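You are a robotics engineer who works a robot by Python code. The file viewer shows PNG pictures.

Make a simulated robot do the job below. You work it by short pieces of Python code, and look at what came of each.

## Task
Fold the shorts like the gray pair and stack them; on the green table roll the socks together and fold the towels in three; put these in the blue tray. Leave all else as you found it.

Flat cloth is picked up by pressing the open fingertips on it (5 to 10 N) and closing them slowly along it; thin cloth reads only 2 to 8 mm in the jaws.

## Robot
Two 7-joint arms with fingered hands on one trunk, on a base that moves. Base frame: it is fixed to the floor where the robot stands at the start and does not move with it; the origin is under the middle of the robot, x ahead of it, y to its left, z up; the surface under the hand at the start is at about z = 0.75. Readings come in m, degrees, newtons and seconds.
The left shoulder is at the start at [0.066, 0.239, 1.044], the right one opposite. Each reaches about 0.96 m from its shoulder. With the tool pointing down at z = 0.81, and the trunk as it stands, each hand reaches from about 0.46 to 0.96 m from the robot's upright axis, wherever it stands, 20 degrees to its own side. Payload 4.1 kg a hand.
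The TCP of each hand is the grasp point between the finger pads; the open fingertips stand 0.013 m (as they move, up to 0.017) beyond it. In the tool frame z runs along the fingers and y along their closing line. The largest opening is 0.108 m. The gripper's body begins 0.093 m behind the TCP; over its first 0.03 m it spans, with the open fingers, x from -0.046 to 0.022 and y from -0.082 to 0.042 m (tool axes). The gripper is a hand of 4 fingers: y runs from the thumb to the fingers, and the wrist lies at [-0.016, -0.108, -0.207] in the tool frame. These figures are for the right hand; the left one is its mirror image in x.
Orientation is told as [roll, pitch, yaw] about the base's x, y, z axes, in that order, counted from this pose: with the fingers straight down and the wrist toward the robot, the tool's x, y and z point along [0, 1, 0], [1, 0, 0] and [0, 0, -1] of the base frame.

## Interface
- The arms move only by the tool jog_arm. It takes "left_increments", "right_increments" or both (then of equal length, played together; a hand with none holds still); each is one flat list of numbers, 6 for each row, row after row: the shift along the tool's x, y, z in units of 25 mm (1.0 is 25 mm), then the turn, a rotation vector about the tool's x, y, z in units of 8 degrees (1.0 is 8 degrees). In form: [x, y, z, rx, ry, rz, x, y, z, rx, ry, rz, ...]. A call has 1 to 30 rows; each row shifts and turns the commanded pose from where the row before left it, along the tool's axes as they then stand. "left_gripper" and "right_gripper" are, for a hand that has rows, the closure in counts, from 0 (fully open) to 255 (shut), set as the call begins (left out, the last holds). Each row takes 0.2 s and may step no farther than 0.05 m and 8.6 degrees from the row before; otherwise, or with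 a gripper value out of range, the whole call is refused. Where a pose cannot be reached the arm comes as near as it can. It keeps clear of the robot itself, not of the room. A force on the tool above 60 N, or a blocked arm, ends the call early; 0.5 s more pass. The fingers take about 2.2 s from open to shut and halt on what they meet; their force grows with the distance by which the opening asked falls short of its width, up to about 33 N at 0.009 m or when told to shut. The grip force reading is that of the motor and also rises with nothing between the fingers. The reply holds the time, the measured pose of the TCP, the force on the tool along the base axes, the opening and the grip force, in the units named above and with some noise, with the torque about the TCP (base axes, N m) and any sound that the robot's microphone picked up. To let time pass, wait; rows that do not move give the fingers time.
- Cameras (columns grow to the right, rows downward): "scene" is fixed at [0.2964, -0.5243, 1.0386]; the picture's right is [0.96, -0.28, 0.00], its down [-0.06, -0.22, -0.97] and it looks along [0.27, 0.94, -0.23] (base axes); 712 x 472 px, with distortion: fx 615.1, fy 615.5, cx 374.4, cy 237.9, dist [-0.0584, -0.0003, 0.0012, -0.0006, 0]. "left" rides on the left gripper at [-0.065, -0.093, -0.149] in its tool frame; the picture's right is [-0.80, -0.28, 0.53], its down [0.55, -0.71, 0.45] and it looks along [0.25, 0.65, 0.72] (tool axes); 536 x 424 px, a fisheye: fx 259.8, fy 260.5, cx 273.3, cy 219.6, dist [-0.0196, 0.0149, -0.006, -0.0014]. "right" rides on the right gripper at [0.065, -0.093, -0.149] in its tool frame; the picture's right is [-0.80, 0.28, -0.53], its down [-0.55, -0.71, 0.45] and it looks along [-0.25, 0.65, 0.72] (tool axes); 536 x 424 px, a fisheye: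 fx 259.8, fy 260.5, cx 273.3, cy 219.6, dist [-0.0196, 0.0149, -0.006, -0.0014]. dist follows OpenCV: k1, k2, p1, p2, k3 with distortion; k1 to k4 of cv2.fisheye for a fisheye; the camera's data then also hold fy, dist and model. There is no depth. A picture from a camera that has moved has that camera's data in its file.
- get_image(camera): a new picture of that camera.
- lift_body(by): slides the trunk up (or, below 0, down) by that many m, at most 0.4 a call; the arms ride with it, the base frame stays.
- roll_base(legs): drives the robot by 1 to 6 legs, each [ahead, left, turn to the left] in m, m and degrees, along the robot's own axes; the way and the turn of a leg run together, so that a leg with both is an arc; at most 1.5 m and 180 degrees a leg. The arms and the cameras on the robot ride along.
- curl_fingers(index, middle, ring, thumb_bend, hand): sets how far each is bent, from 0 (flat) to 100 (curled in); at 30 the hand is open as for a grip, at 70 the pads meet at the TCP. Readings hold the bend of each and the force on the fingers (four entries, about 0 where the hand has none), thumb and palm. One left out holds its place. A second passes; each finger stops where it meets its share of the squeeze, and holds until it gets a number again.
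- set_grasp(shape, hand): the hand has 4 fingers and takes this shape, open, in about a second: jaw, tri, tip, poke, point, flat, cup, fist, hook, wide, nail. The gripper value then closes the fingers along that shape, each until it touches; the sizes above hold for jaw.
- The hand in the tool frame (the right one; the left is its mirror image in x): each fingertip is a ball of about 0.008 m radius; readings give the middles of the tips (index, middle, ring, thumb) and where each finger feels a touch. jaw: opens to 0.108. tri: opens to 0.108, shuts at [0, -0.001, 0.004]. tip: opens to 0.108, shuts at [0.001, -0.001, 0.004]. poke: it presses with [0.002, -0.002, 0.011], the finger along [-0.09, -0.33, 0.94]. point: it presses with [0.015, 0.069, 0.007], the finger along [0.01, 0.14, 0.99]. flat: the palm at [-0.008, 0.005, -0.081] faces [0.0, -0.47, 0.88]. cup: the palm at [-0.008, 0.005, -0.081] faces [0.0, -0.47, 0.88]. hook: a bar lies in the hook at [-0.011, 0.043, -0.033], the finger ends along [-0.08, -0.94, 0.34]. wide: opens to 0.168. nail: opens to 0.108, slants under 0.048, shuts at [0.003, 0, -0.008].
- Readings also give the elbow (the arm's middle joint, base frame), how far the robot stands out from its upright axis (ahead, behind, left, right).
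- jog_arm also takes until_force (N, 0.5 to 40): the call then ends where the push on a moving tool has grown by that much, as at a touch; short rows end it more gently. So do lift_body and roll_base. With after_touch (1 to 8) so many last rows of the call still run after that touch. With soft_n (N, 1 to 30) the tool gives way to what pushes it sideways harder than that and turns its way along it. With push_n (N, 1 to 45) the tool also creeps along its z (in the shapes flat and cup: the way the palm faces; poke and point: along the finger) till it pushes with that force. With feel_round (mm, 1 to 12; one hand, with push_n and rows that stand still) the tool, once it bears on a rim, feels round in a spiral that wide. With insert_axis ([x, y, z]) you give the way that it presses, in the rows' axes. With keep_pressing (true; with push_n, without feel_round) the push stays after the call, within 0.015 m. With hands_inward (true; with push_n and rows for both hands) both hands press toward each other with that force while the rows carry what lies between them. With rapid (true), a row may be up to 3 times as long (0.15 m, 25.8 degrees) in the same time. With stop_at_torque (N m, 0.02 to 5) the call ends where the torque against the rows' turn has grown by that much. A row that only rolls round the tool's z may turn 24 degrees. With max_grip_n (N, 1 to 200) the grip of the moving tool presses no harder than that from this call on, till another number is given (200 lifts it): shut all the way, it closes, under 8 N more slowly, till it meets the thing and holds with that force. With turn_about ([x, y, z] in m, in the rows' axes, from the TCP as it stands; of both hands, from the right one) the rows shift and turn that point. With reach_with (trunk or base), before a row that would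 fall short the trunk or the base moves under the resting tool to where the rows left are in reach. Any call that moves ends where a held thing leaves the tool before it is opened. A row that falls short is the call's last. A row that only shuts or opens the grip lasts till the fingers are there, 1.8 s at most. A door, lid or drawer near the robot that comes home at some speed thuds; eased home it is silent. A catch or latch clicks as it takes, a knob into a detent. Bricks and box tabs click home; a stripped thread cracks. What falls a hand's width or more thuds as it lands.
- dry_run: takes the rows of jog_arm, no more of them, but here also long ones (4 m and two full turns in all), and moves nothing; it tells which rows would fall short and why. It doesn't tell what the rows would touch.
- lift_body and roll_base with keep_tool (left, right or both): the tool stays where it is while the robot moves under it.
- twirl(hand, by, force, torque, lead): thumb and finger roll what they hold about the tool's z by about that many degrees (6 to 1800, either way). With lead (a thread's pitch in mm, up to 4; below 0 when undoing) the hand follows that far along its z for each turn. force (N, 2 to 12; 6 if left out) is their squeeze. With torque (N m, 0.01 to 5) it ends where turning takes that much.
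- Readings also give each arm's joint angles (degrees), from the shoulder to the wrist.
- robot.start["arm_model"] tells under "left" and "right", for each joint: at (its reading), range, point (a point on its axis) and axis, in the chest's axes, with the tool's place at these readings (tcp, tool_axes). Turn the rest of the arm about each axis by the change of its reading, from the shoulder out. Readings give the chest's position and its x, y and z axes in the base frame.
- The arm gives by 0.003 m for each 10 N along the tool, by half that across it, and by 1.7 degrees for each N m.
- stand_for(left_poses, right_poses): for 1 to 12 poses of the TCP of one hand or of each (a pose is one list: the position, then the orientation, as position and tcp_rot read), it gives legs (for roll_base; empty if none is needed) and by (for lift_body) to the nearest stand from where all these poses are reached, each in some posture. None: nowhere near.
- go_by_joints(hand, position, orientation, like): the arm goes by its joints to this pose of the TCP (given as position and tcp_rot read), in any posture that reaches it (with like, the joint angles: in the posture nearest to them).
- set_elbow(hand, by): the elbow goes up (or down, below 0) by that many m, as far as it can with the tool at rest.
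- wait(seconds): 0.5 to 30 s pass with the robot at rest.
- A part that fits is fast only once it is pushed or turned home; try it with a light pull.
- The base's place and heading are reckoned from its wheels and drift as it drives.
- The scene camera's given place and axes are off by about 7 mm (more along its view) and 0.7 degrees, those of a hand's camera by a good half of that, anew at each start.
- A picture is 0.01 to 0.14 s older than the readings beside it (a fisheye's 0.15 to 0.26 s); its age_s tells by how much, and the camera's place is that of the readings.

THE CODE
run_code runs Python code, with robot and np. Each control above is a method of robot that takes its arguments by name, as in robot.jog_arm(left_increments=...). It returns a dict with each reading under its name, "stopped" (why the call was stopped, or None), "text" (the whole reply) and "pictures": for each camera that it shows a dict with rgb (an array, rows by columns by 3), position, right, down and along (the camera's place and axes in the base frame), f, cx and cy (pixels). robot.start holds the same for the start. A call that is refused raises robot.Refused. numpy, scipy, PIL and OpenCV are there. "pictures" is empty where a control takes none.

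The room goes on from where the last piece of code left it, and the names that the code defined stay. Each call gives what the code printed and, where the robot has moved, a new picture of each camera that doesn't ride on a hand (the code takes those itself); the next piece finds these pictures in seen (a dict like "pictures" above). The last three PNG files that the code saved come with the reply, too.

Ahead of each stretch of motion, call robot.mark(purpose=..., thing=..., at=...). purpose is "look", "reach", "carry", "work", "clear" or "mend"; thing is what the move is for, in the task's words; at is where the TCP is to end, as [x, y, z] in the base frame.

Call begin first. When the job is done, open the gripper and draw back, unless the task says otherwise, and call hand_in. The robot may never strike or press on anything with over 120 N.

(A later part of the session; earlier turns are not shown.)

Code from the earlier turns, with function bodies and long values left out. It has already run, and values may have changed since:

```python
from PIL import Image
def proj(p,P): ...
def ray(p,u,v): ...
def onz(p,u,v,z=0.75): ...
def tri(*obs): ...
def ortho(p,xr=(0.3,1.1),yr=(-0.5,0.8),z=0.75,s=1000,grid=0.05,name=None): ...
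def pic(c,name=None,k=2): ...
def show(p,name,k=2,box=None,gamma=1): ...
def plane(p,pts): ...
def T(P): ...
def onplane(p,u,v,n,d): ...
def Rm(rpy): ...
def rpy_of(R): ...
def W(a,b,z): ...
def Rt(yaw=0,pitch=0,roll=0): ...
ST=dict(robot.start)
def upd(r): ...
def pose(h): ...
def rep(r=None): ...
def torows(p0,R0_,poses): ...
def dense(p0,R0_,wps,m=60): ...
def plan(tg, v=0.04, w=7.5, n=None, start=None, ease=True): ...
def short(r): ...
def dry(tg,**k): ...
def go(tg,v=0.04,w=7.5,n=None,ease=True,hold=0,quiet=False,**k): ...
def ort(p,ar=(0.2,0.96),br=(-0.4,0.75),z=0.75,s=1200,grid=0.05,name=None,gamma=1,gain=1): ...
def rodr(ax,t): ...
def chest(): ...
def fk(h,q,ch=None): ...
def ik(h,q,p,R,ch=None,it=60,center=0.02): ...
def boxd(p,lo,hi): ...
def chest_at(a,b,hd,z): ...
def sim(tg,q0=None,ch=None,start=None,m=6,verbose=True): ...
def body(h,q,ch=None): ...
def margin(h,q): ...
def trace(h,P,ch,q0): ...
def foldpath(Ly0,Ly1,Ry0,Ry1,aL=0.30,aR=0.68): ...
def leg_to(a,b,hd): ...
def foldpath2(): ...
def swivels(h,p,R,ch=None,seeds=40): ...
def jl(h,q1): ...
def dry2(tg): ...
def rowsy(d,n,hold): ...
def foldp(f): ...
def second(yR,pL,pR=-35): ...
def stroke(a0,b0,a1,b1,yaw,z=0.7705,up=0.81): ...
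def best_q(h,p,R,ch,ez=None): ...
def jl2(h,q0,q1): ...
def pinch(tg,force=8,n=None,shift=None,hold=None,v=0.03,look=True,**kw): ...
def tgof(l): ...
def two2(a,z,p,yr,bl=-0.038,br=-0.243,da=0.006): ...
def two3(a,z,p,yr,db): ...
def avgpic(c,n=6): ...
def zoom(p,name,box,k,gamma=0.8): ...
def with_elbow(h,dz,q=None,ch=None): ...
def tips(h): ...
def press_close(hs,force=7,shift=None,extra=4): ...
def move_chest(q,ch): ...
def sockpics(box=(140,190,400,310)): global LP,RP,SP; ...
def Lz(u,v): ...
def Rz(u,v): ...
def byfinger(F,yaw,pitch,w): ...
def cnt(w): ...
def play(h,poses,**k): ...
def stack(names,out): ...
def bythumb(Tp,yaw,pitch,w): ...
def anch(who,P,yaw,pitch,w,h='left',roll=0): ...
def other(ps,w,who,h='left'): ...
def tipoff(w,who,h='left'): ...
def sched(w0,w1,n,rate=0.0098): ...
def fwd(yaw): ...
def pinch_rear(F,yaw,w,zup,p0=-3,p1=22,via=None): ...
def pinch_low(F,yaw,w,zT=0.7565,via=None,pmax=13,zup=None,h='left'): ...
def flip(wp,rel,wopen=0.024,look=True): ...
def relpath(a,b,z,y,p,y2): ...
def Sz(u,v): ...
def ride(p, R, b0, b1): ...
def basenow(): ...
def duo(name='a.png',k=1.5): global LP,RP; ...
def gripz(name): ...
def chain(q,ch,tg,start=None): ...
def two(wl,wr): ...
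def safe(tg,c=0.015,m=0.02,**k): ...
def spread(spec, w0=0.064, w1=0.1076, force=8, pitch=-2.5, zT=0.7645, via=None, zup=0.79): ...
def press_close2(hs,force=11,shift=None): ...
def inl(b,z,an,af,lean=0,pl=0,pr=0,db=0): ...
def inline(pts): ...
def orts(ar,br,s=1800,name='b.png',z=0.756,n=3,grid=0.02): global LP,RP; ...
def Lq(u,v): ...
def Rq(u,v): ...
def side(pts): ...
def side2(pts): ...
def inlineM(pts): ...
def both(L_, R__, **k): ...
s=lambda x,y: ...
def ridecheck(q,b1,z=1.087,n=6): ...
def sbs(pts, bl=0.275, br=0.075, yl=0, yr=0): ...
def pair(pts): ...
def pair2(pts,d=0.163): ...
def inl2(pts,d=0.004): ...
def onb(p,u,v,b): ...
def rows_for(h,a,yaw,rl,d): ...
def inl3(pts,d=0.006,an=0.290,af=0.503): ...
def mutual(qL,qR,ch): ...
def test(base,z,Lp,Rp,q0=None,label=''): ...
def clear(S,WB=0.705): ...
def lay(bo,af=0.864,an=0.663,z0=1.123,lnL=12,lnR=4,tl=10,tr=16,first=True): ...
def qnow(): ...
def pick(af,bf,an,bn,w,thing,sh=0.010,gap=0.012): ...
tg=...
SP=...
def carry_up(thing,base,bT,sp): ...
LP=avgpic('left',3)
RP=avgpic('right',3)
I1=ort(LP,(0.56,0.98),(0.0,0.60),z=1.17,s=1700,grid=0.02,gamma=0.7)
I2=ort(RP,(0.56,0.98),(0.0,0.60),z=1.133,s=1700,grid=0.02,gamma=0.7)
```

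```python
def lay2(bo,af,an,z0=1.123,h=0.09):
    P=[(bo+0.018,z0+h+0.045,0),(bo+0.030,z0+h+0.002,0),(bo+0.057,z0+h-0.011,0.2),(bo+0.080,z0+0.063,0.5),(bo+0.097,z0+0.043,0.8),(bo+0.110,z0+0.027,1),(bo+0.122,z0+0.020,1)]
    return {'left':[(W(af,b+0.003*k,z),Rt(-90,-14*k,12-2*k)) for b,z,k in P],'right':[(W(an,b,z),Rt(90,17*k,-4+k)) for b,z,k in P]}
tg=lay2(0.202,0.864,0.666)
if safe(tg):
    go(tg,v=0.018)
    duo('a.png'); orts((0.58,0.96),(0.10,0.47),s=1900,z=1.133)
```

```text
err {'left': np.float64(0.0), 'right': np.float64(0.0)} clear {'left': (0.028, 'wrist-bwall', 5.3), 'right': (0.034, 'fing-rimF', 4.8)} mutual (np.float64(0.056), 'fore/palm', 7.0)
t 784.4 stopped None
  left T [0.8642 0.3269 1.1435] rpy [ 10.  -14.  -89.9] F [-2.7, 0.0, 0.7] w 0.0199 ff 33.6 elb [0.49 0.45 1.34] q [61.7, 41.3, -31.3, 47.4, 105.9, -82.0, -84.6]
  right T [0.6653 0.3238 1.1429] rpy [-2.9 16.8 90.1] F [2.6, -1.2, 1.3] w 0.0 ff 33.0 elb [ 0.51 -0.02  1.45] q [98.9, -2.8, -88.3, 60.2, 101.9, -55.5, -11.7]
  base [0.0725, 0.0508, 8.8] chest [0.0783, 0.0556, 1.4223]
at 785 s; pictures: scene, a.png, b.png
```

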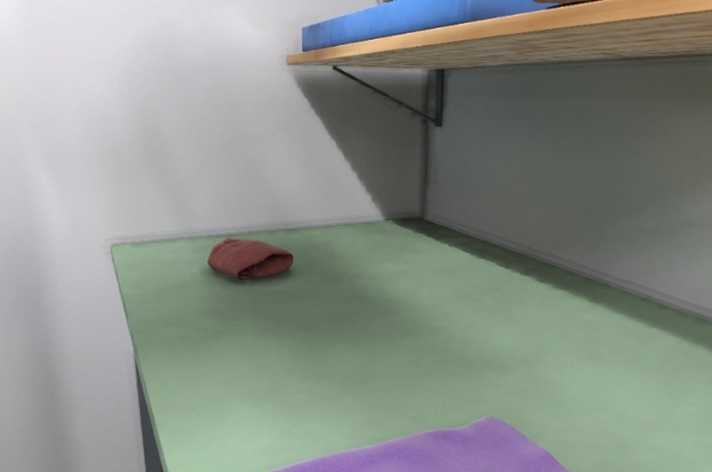

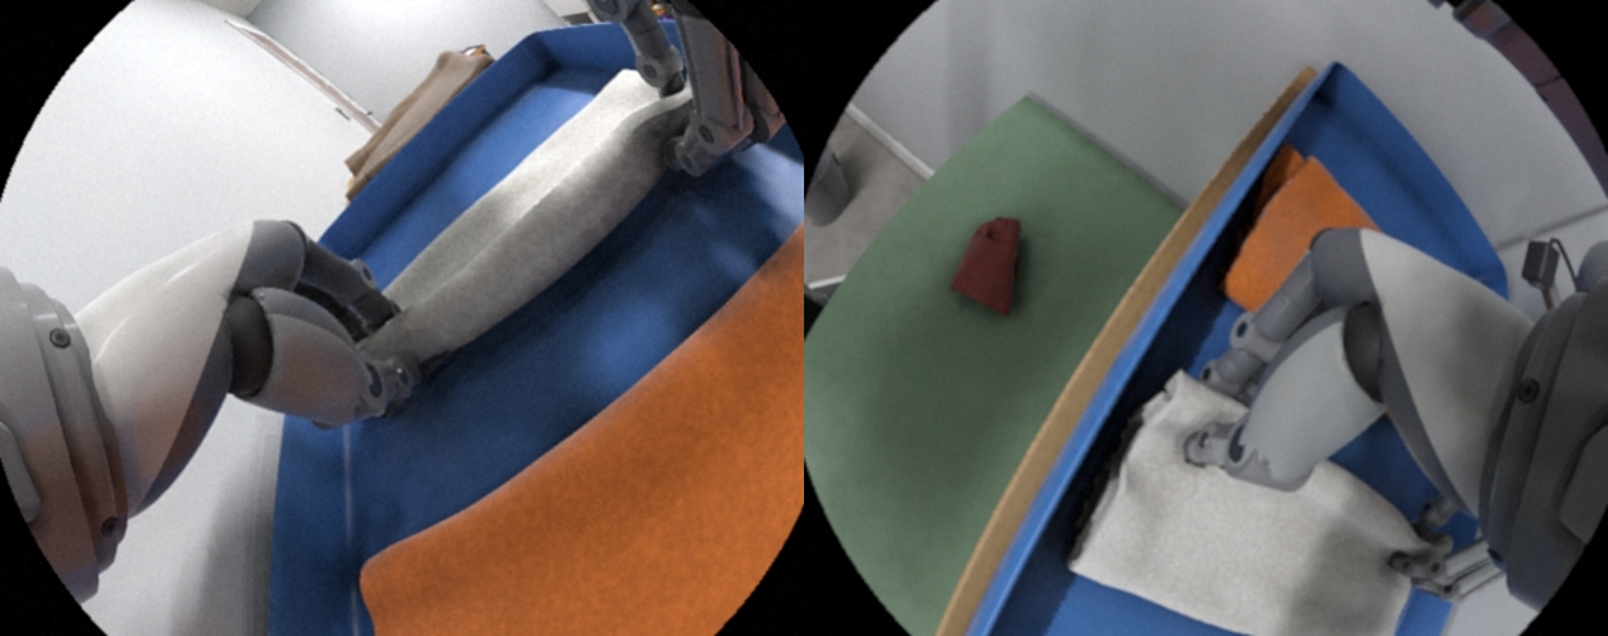

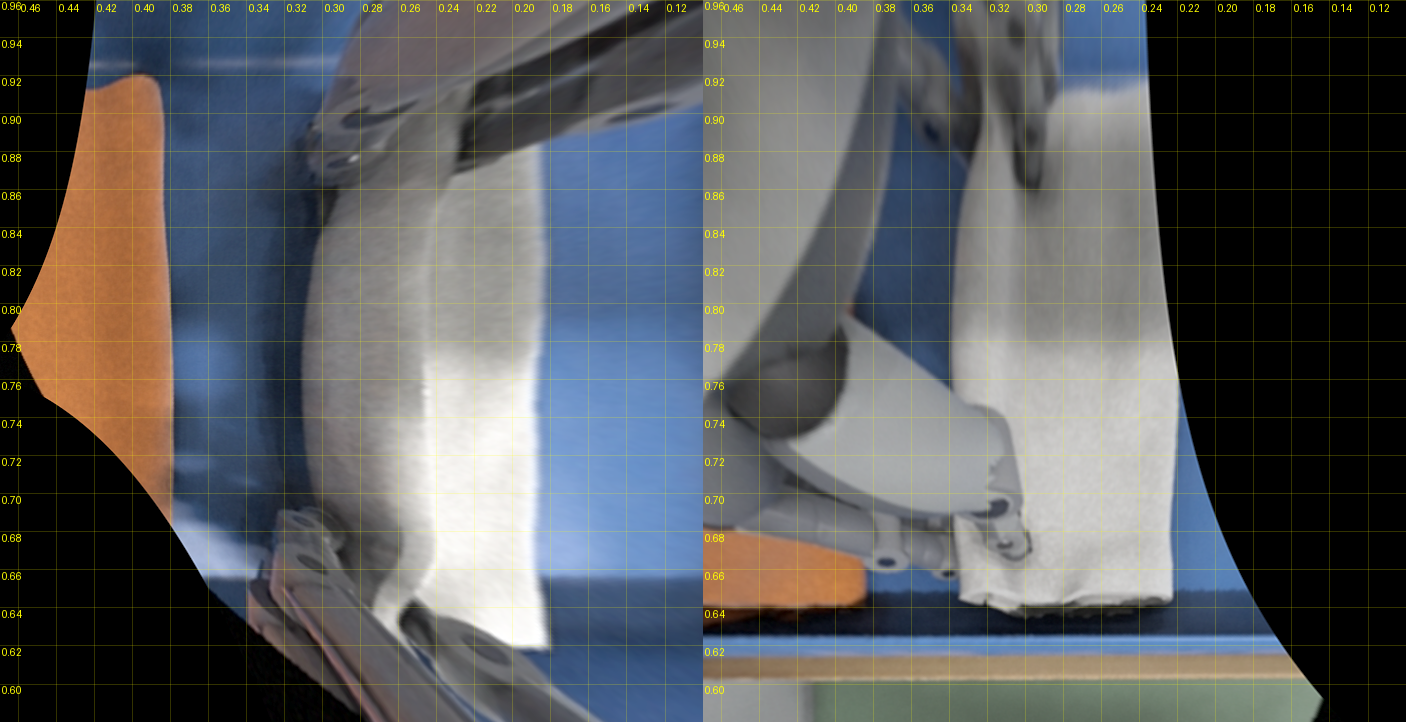

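```python
def letgo(thing,wl=0.034,wr=0.026,br=1.0):
    pl=T(pose('left')[0]);pr=T(pose('right')[0])
    robot.mark(purpose='clear',thing=thing,at=W(0.76,pl[1]+0.01,1.225).tolist())
    bs=[(0.002,1.143,1),(0.006,1.142,0.95),(0.011,1.142,0.85),(0.016,1.143,0.7),(0.021,1.148,0.5),(0.024,1.165,0.25),(0.02,1.195,0.1),(0.01,1.225,0)]
    L_=[(W(pl[0]-0.01*(z>1.18),pl[1]+b*br,z),Rt(-90,-14*k,10)) for b,z,k in bs];R__=[(W(pr[0]-0.01*(z>1.18),pr[1]+b*br,z),Rt(90,7+10*k,-3)) for b,z,k in bs]
    if safe({'left':L_,'right':R__}):
        r=robot.jog_arm(left_increments=torows(*pose('left'),L_),right_increments=torows(*pose('right'),R__),left_gripper=cnt(wl),right_gripper=cnt(wr));upd(r);rep()
letgo('white towel')
duo('a.png'); orts((0.58,0.96),(0.10,0.47),s=1900,z=1.135)
```

```text
err {'left': np.float64(0.0), 'right': np.float64(0.0)} clear {'left': (0.027, 'wrist-bwall', 1.0), 'right': (0.031, 'fing-rimF', 0.0)} mutual (np.float64(0.049), 'fore/palm', 7.7)
t 786.9 stopped None
  left T [0.8534 0.3357 1.2256] rpy [  9.9   0.3 -90. ] F [-1.2, -0.4, -1.5] w 0.0328 ff 0.0 elb [0.49 0.48 1.38] q [66.8, 48.3, -38.2, 63.4, 99.9, -84.3, -69.1]
  right T [0.6556 0.3328 1.2255] rpy [-3.4  7.2 89.9] F [-0.4, -1.0, -1.6] w 0.0195 ff 1.5 elb [ 0.53 -0.07  1.5 ] q [102.5, 6.1, -83.4, 72.9, 101.2, -50.2, -5.6]
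  base [0.0725, 0.0507, 8.8] chest [0.0784, 0.0539, 1.4218]
at 788 s; pictures: scene, a.png, b.png
```

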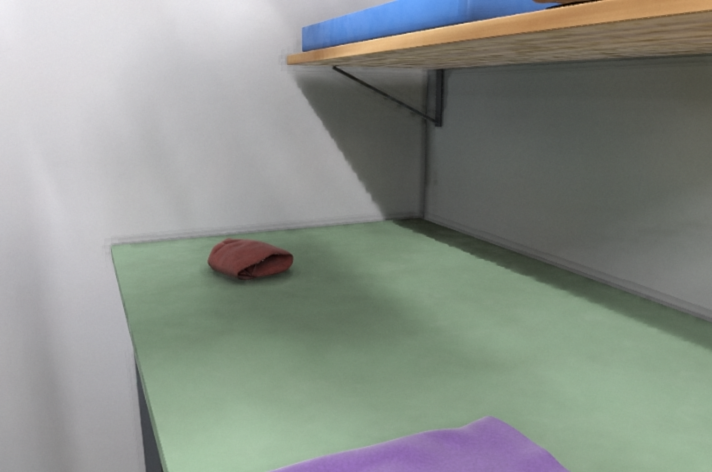

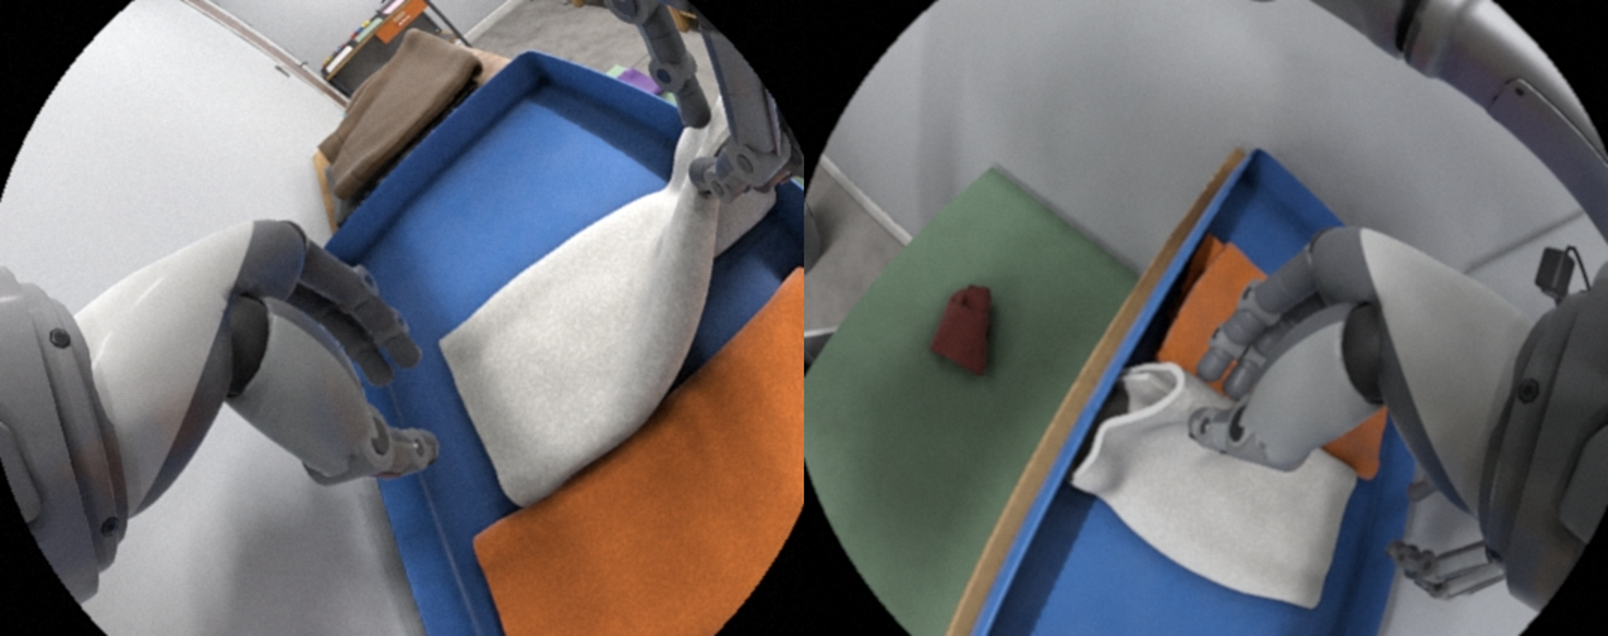

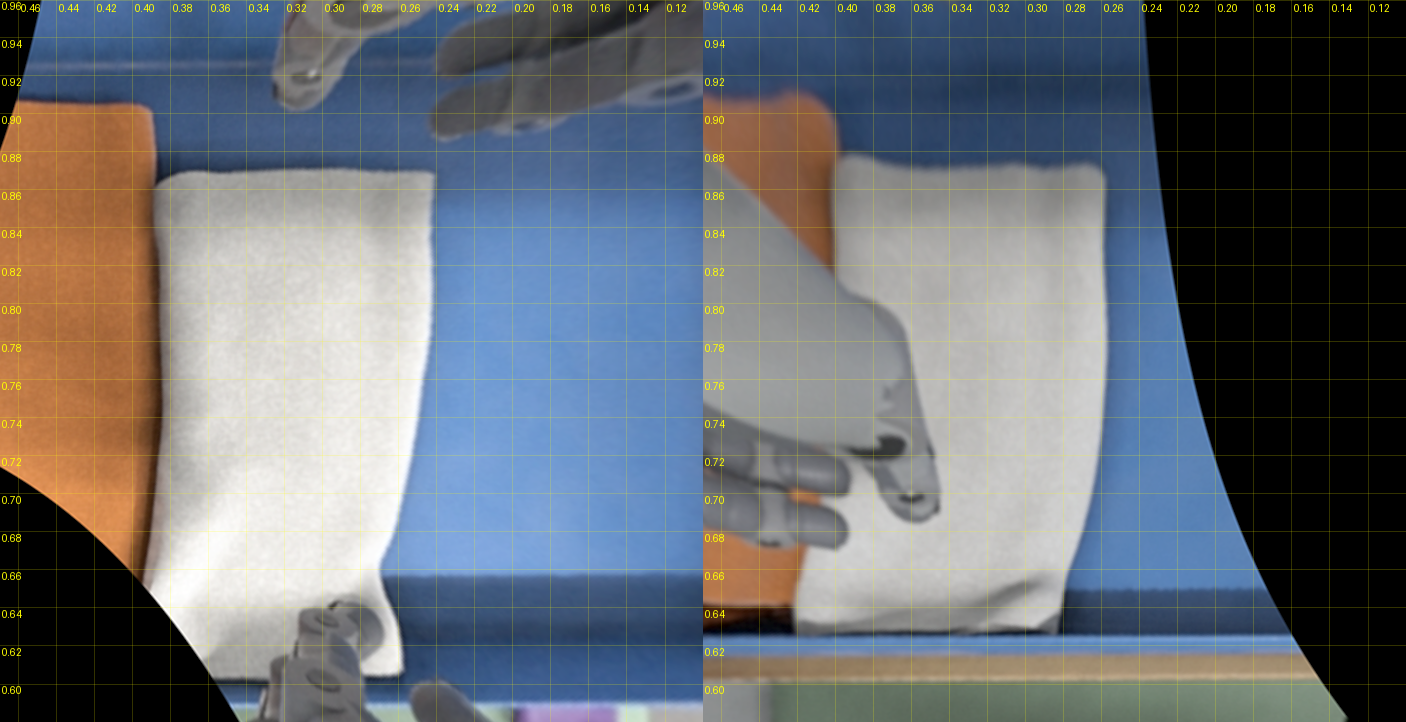

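```python
r=robot.wait(seconds=0.5);upd(r);rep()
duo('a.png');RP=avgpic('right',8);LP=avgpic('left',8);zoom(RP,'b.png',(150,200,400,420),5,gamma=0.8);zoom(LP,'c.png',(280,60,536,360),4,gamma=1.0)
```

```text
t 788.2 stopped None
  left T [0.8532 0.3369 1.2249] rpy [  9.9   0.2 -90. ] F [0.0, 0.3, -0.8] w 0.0328 ff 0.0 elb [0.49 0.48 1.38] q [66.7, 48.4, -38.1, 63.5, 100.0, -84.3, -69.1]
  right T [0.6555 0.3338 1.2255] rpy [-3.3  7.3 89.9] F [-0.9, -1.1, 0.2] w 0.0269 ff 0.1 elb [ 0.53 -0.07  1.5 ] q [102.6, 6.1, -83.4, 72.9, 101.3, -50.4, -5.6]
  base [0.0725, 0.0508, 8.8] chest [0.0783, 0.0555, 1.4219]
at 788 s; pictures: scene, a.png, b.png, c.png
```

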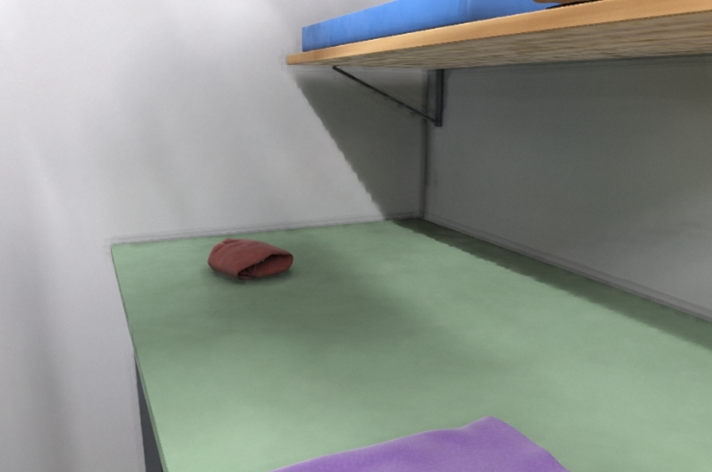

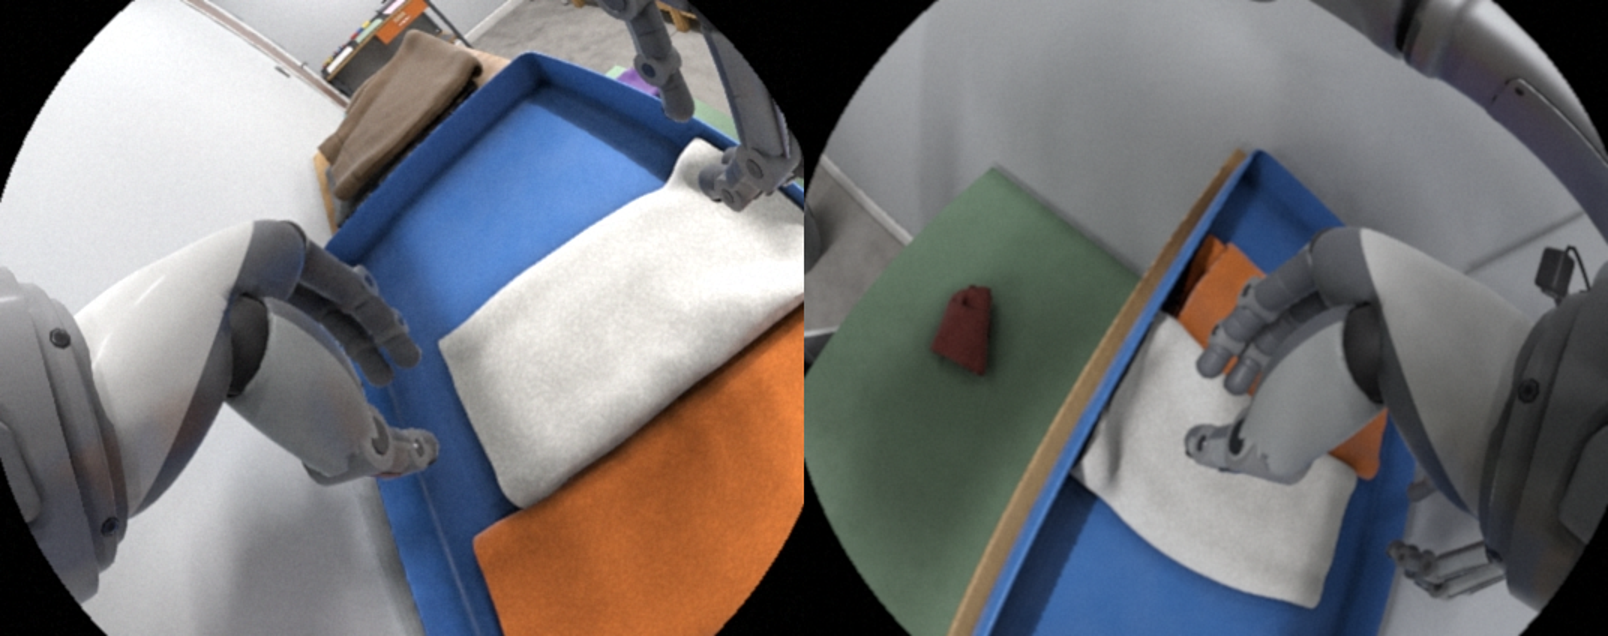

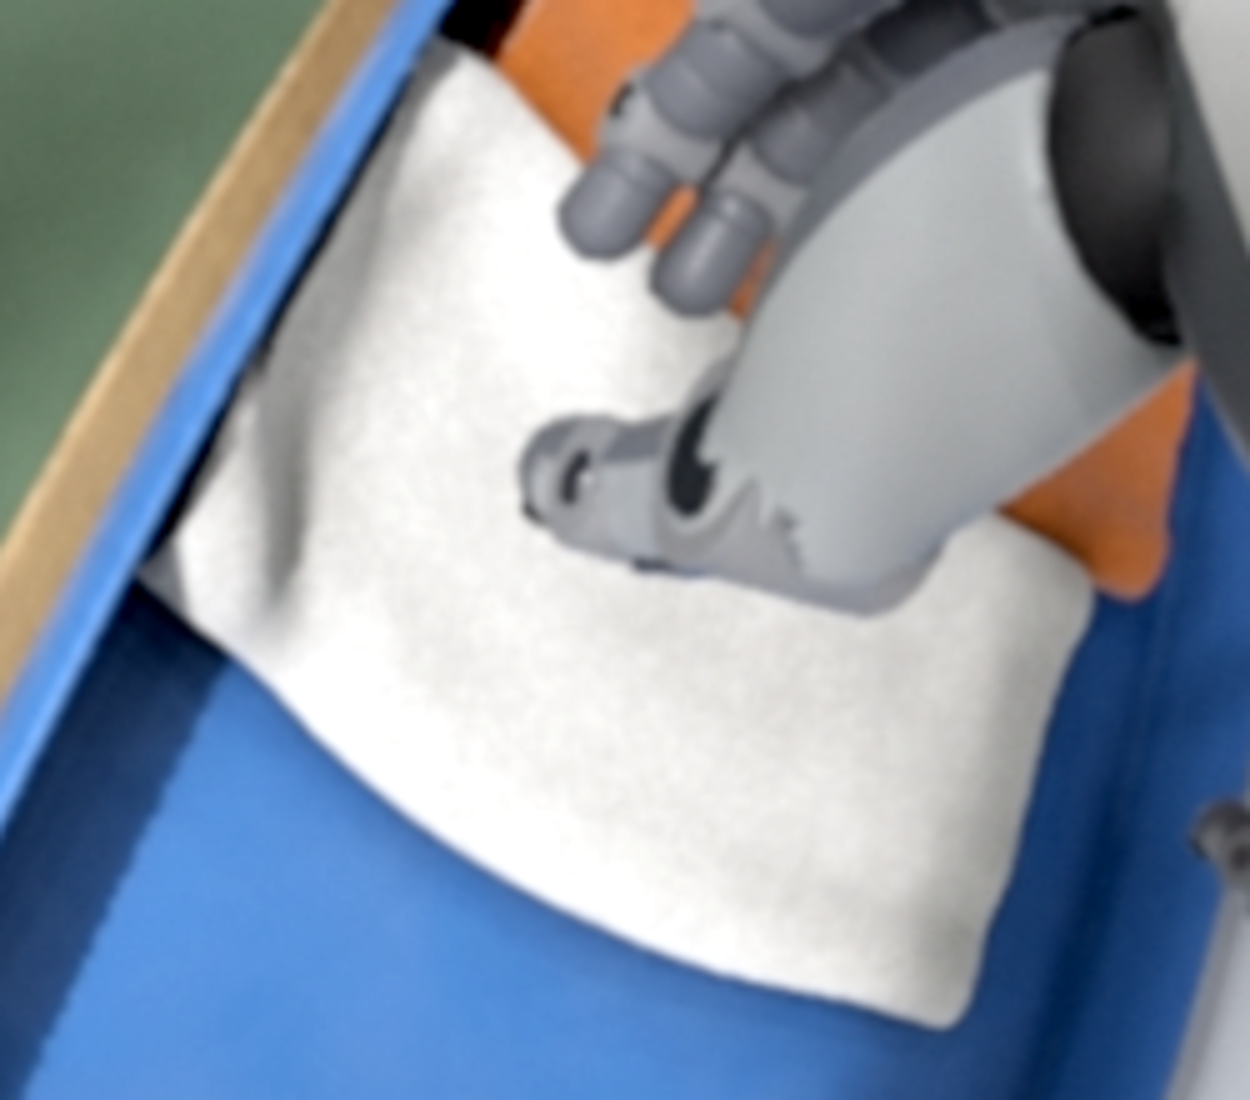

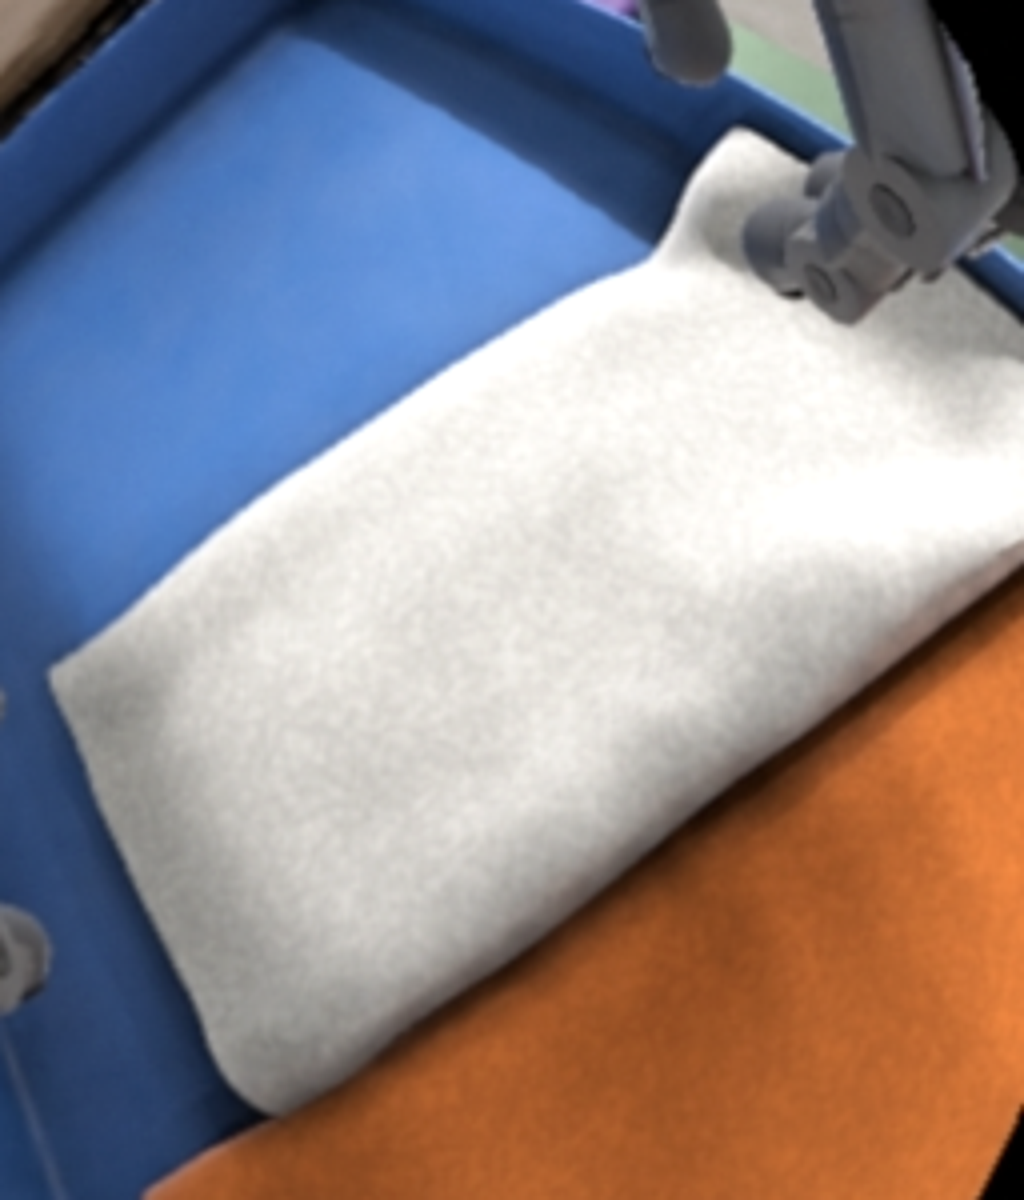

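```python
tg={'left':[(W(0.84,0.315,1.175),Rt(-90,-0.8,11)),(W(0.838,0.312,1.146),Rt(-90,-0.8,11))],'right':[(W(0.664,0.333,1.18),Rt(90,-0.8,-5)),(W(0.668,0.333,1.146),Rt(90,-0.8,-5))]}
d={'left':W(0.031,-0.012,0),'right':W(0.031,-0.028,0)}
chk={h:tg[h]+[(tg[h][-1][0]+d[h],tg[h][-1][1])] for h in tg}
sim(chk)
```

```text
err {'left': np.float64(0.0), 'right': np.float64(0.0)} clear {'left': (0.026, 'wrist-bwall', 3.0), 'right': (0.034, 'fing-rimF', 1.7)} mutual (np.float64(0.042), 'cam/palm', 2.0)
at 788 s; pictures: none, as the robot has not moved
```

```python
robot.mark(purpose='mend',thing='white towel',at=W(0.785,0.30,1.143).tolist())
go(tg,v=0.018,quiet=True,left_gripper=cnt(0.04),right_gripper=cnt(0.04))
r=robot.jog_arm(left_increments=[0.]*18,right_increments=[0.]*18,push_n=5);upd(r)
print({h:(np.round(tips(h)[:,2],4).tolist(),ST[h+'_wrist_force']) for h in d},r['stopped'])
n=5
rows={h+'_increments':(list(pose(h)[1].T@d[h]/0.025/n)+[0,0,0])*n for h in d}
r=robot.jog_arm(**rows,push_n=5);upd(r);rep()
print({h:(np.round(tips(h)[:,2],4).tolist(),ST[h+'_wrist_force']) for h in d},r['stopped'])
robot.mark(purpose='clear',thing='white towel',at=W(0.76,0.31,1.225).tolist())
go({'left':[(pose('left')[0]+W(-0.003,0,0.03),pose('left')[1]),(W(0.85,0.30,1.225),Rt(-90,0,10))],'right':[(pose('right')[0]+W(-0.003,0,0.03),pose('right')[1]),(W(0.66,0.30,1.225),Rt(90,0,-3))]},v=0.022)
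duo('a.png'); orts((0.58,0.96),(0.10,0.47),s=1900,z=1.135)
```

```text
{'left': ([1.1395, 1.1445, 1.152, 1.1433], [-1.4, -0.3, 3.6]), 'right': ([1.1419, 1.144, 1.15, 1.1436], [-0.3, -1.2, 4.0])} None
t 792.6 stopped None
  left T [0.8697 0.2996 1.1462] rpy [ 11.1  -0.9 -90.1] F [-0.4, 0.5, 1.9] w 0.0421 ff 9.0 elb [0.5  0.45 1.34] q [63.3, 41.8, -40.2, 58.7, 97.0, -77.0, -73.8]
  right T [0.6983 0.3058 1.1464] rpy [-4.9 -1.2 90. ] F [-3.1, 0.7, 3.0] w 0.0394 ff 0.0 elb [ 0.55 -0.11  1.43] q [91.5, 9.4, -86.5, 73.5, 95.3, -38.1, -11.8]
  base [0.0725, 0.0508, 8.8] chest [0.0779, 0.0544, 1.424]
{'left': ([1.1408, 1.145, 1.1517, 1.1438], [-0.4, 0.5, 1.9]), 'right': ([1.1414, 1.1432, 1.1494, 1.1429], [-3.1, 0.7, 3.0])} None
t 793.9 stopped stopped in row 4 (left hand): the held thing left the tool; the commanded pose is now the measured one
  left T [0.8684 0.3    1.1695] rpy [ 11.1  -1.  -90.1] F [-0.5, -1.1, -0.5] w 0.0402 ff 0.1 elb [0.5  0.46 1.35] q [64.0, 43.2, -39.0, 61.4, 97.0, -78.5, -71.2]
  right T [0.6971 0.3059 1.1699] rpy [-4.8 -0.9 89.9] F [-0.2, -1.1, 1.4] w 0.0402 ff 0.1 elb [ 0.55 -0.12  1.44] q [93.0, 10.6, -84.8, 75.4, 95.1, -40.1, -10.2]
  base [0.0724, 0.0507, 8.8] chest [0.08, 0.0555, 1.424]
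at 794 s; pictures: scene, a.png, b.png
```

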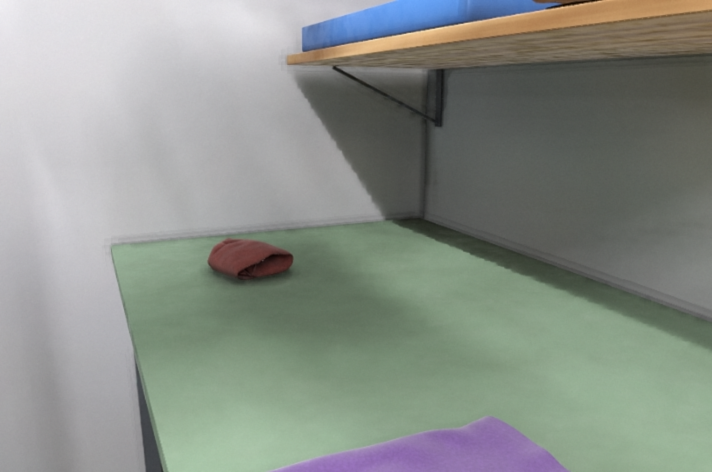

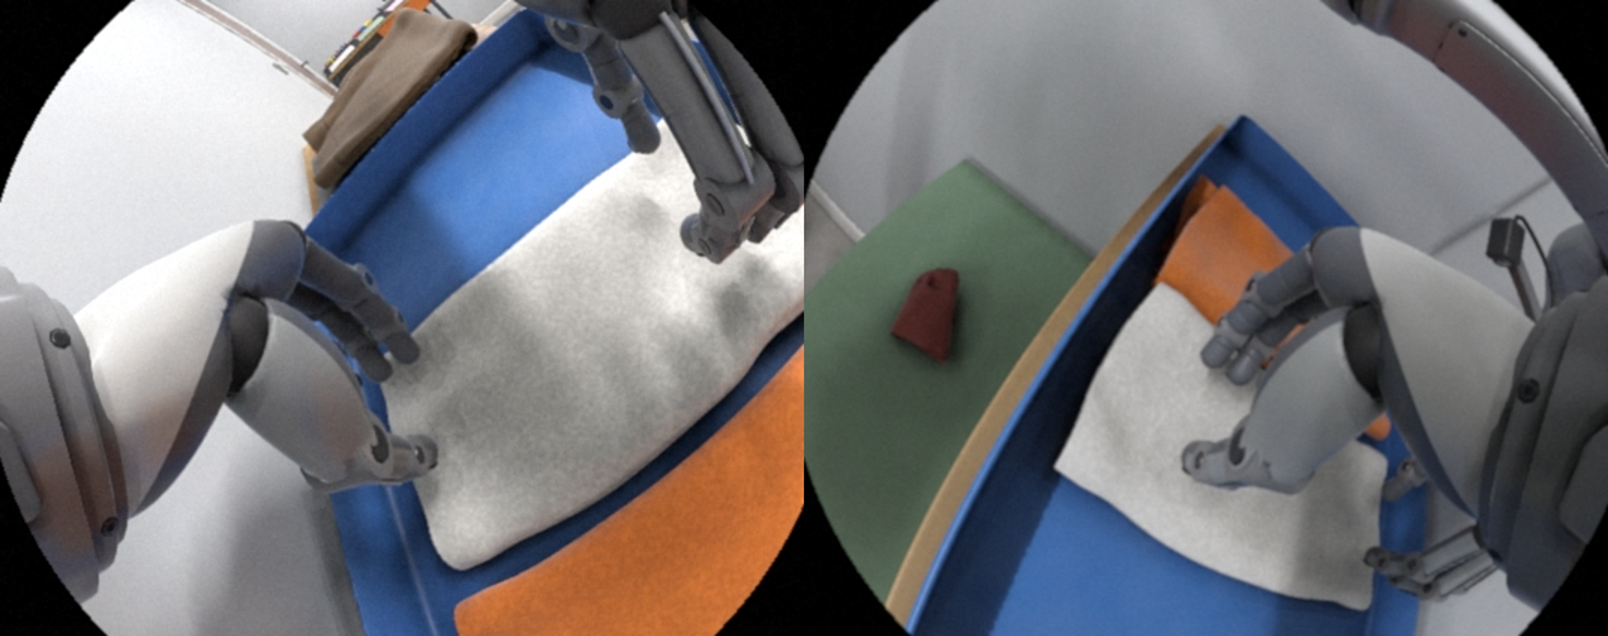

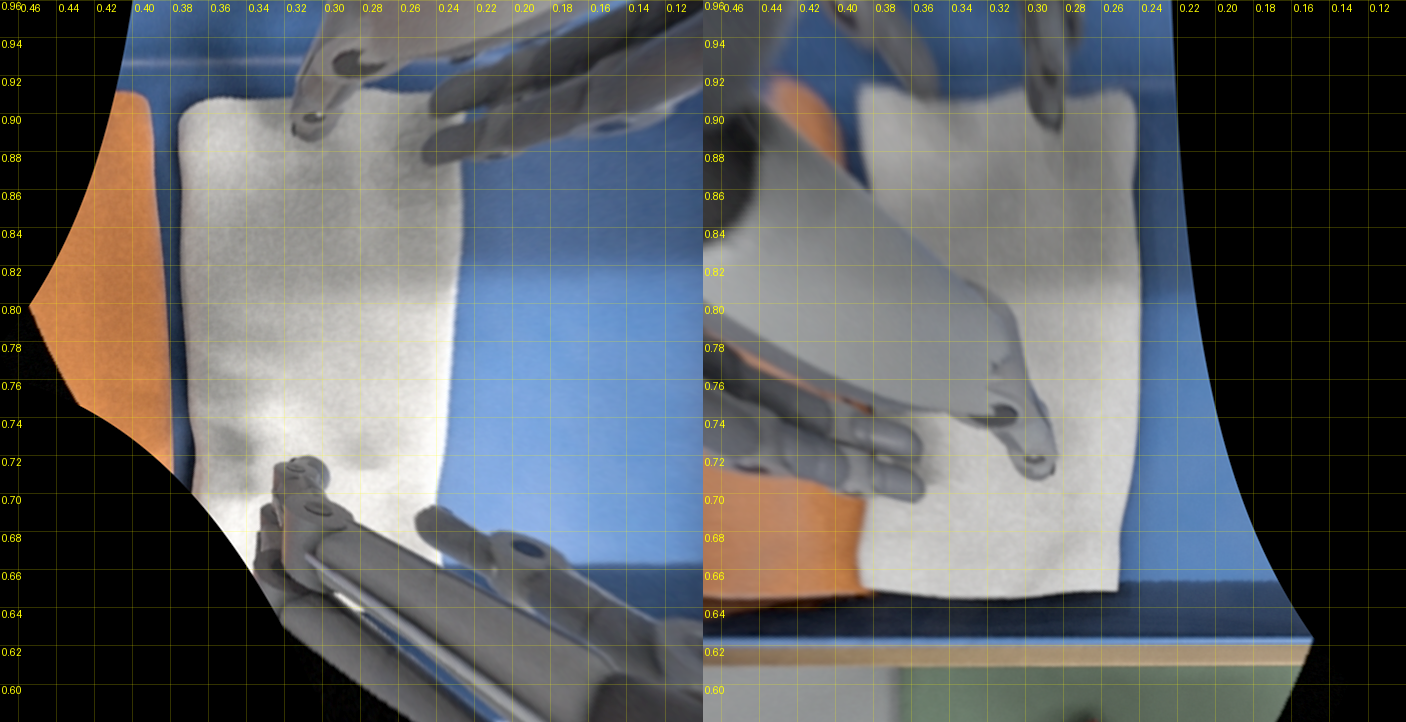

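```python
go({'left':[(W(0.85,0.27,1.225),Rt(-90,-1,9))],'right':[(W(0.655,0.27,1.225),Rt(90,1,-3))]},v=0.025,quiet=True)
w=0.056
robot.mark(purpose='reach',thing='purple towel',at=W(0.385,-0.19,0.77).tolist())
b1=(-0.20,-0.22,0)
if ridecheck(qnow(),b1,z=ST['chest position'][2],n=12)>0.015:
    r=robot.roll_base(legs=[leg_to(*b1)]);upd(r);print(r['stopped'],basenow())
    tg={'left':[(W(0.485,-0.18,1.195),Rt(-90,-3,6))],'right':[(W(0.285,-0.18,1.195),Rt(90,2,-3))]}
    if not r['stopped'] and safe(tg):
        go(tg,v=0.035,quiet=True,left_gripper=cnt(w),right_gripper=cnt(w-0.001))
        zc=ST['chest position'][2]
        m=min(clear(body(h,qnow()[h],chest_at(*basenow(),z)))[0] for h in ('left','right') for z in np.linspace(zc,1.087,12));print('lowering clearance',m)
        if m>0.025:
            r=robot.lift_body(by=1.087-zc);upd(r)
rep();duo('a.png'); orts((0.21,0.59),(-0.38,-0.04),s=1900,z=0.762)
```

```text
ride (0.049, 'wrist-bwall') {'left': [0.56, 0.006, 1.234], 'right': [0.364, 0.007, 1.232]}
None (np.float64(-0.19168416530286014), np.float64(-0.2133984085511084), 1.0)
err {'left': np.float64(0.0), 'right': np.float64(0.0)} clear {'left': (0.074, 'thumb-rimF', 0.0), 'right': (0.22, 'fing-rimR', 0.0)} mutual (np.float64(0.069), 'fore/palm', 0.0)
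lowering clearance 0.061
t 806.2 stopped None
  left T [ 0.4857 -0.1785  0.8558] rpy [  5.9  -3.  -90. ] F [-0.6, 1.2, -0.2] w 0.055 ff 0.1 elb [0.23 0.17 0.98] q [62.8, 35.4, -45.4, 92.5, 87.2, -71.1, -33.6]
  right T [ 0.2856 -0.1791  0.8565] rpy [-3.  2. 90.] F [-0.5, -1.6, -0.1] w 0.0526 ff 0.2 elb [ 0.25 -0.61  1.16] q [90.6, 49.5, -92.0, 130.4, 73.4, -37.9, 16.7]
  base [-0.1551, -0.2412, 10.2] chest [-0.1519, -0.2428, 1.0866]
at 806 s; pictures: scene, a.png, b.png
```

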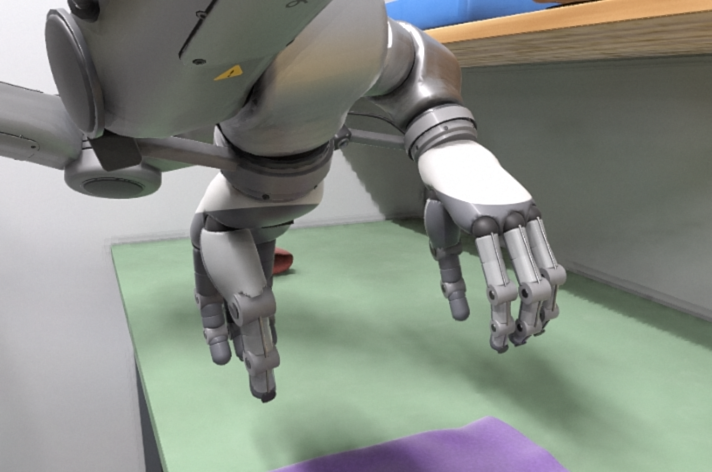

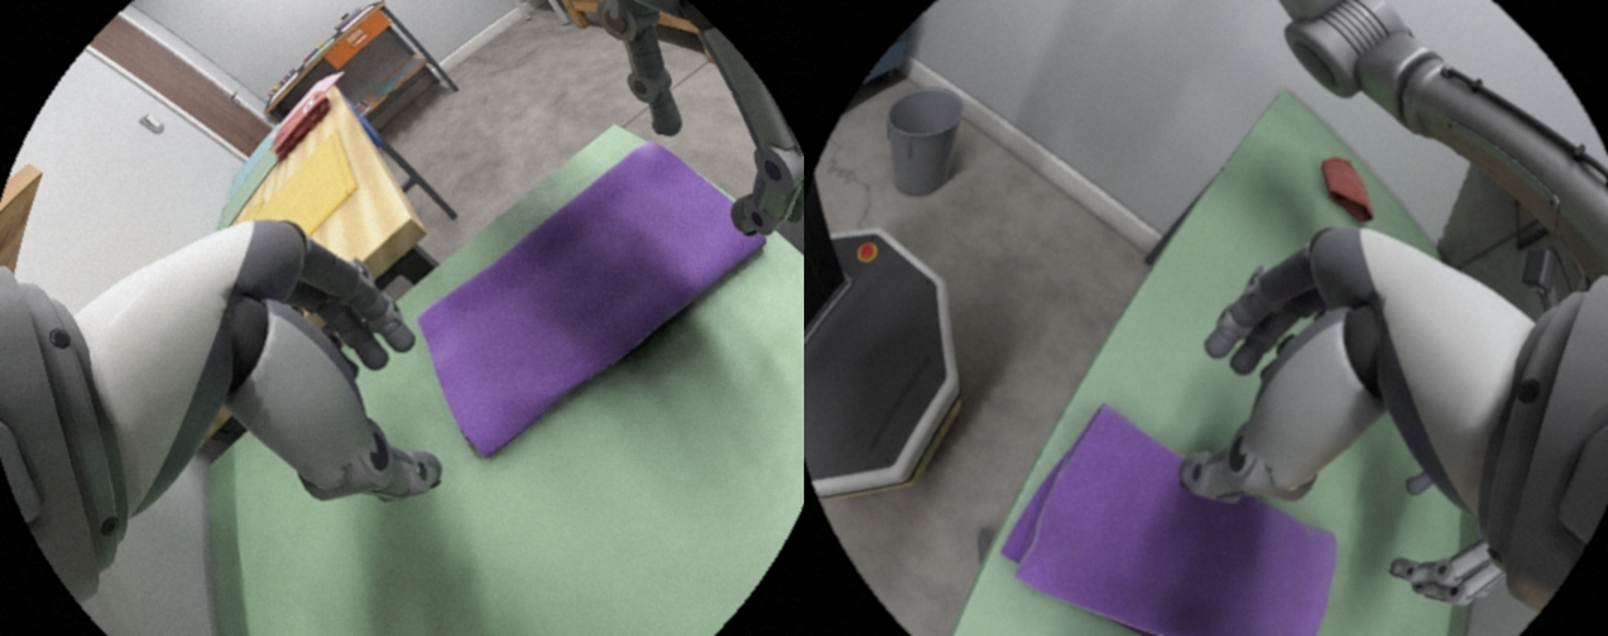

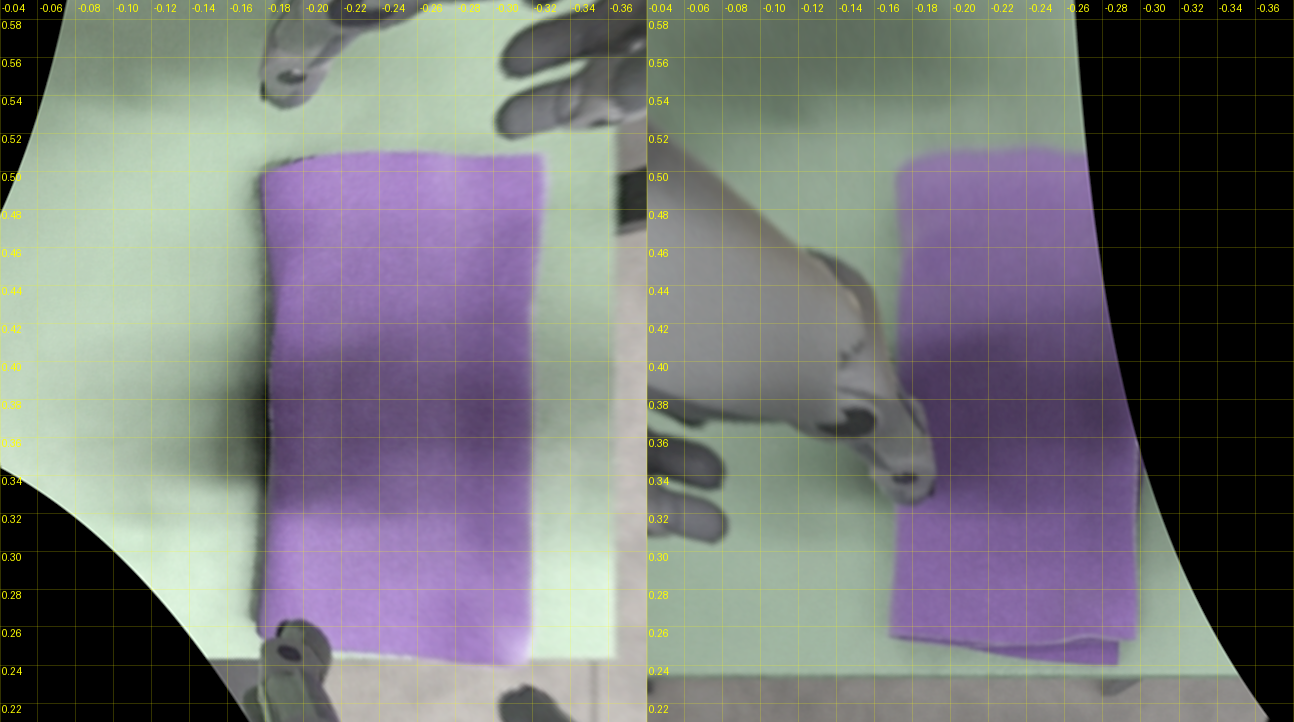

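```python
RP=avgpic('right',10)
I=ort(RP,(0.225,0.30),(-0.32,-0.15),z=0.76,s=7000,grid=0.01,gamma=0.6);I.save('a.png')
LP=avgpic('left',10);I=ort(LP,(0.46,0.535),(-0.34,-0.16),z=0.76,s=7000,grid=0.01,gamma=0.6);I.save('b.png')
```

```text
at 806 s; pictures: a.png, b.png
```

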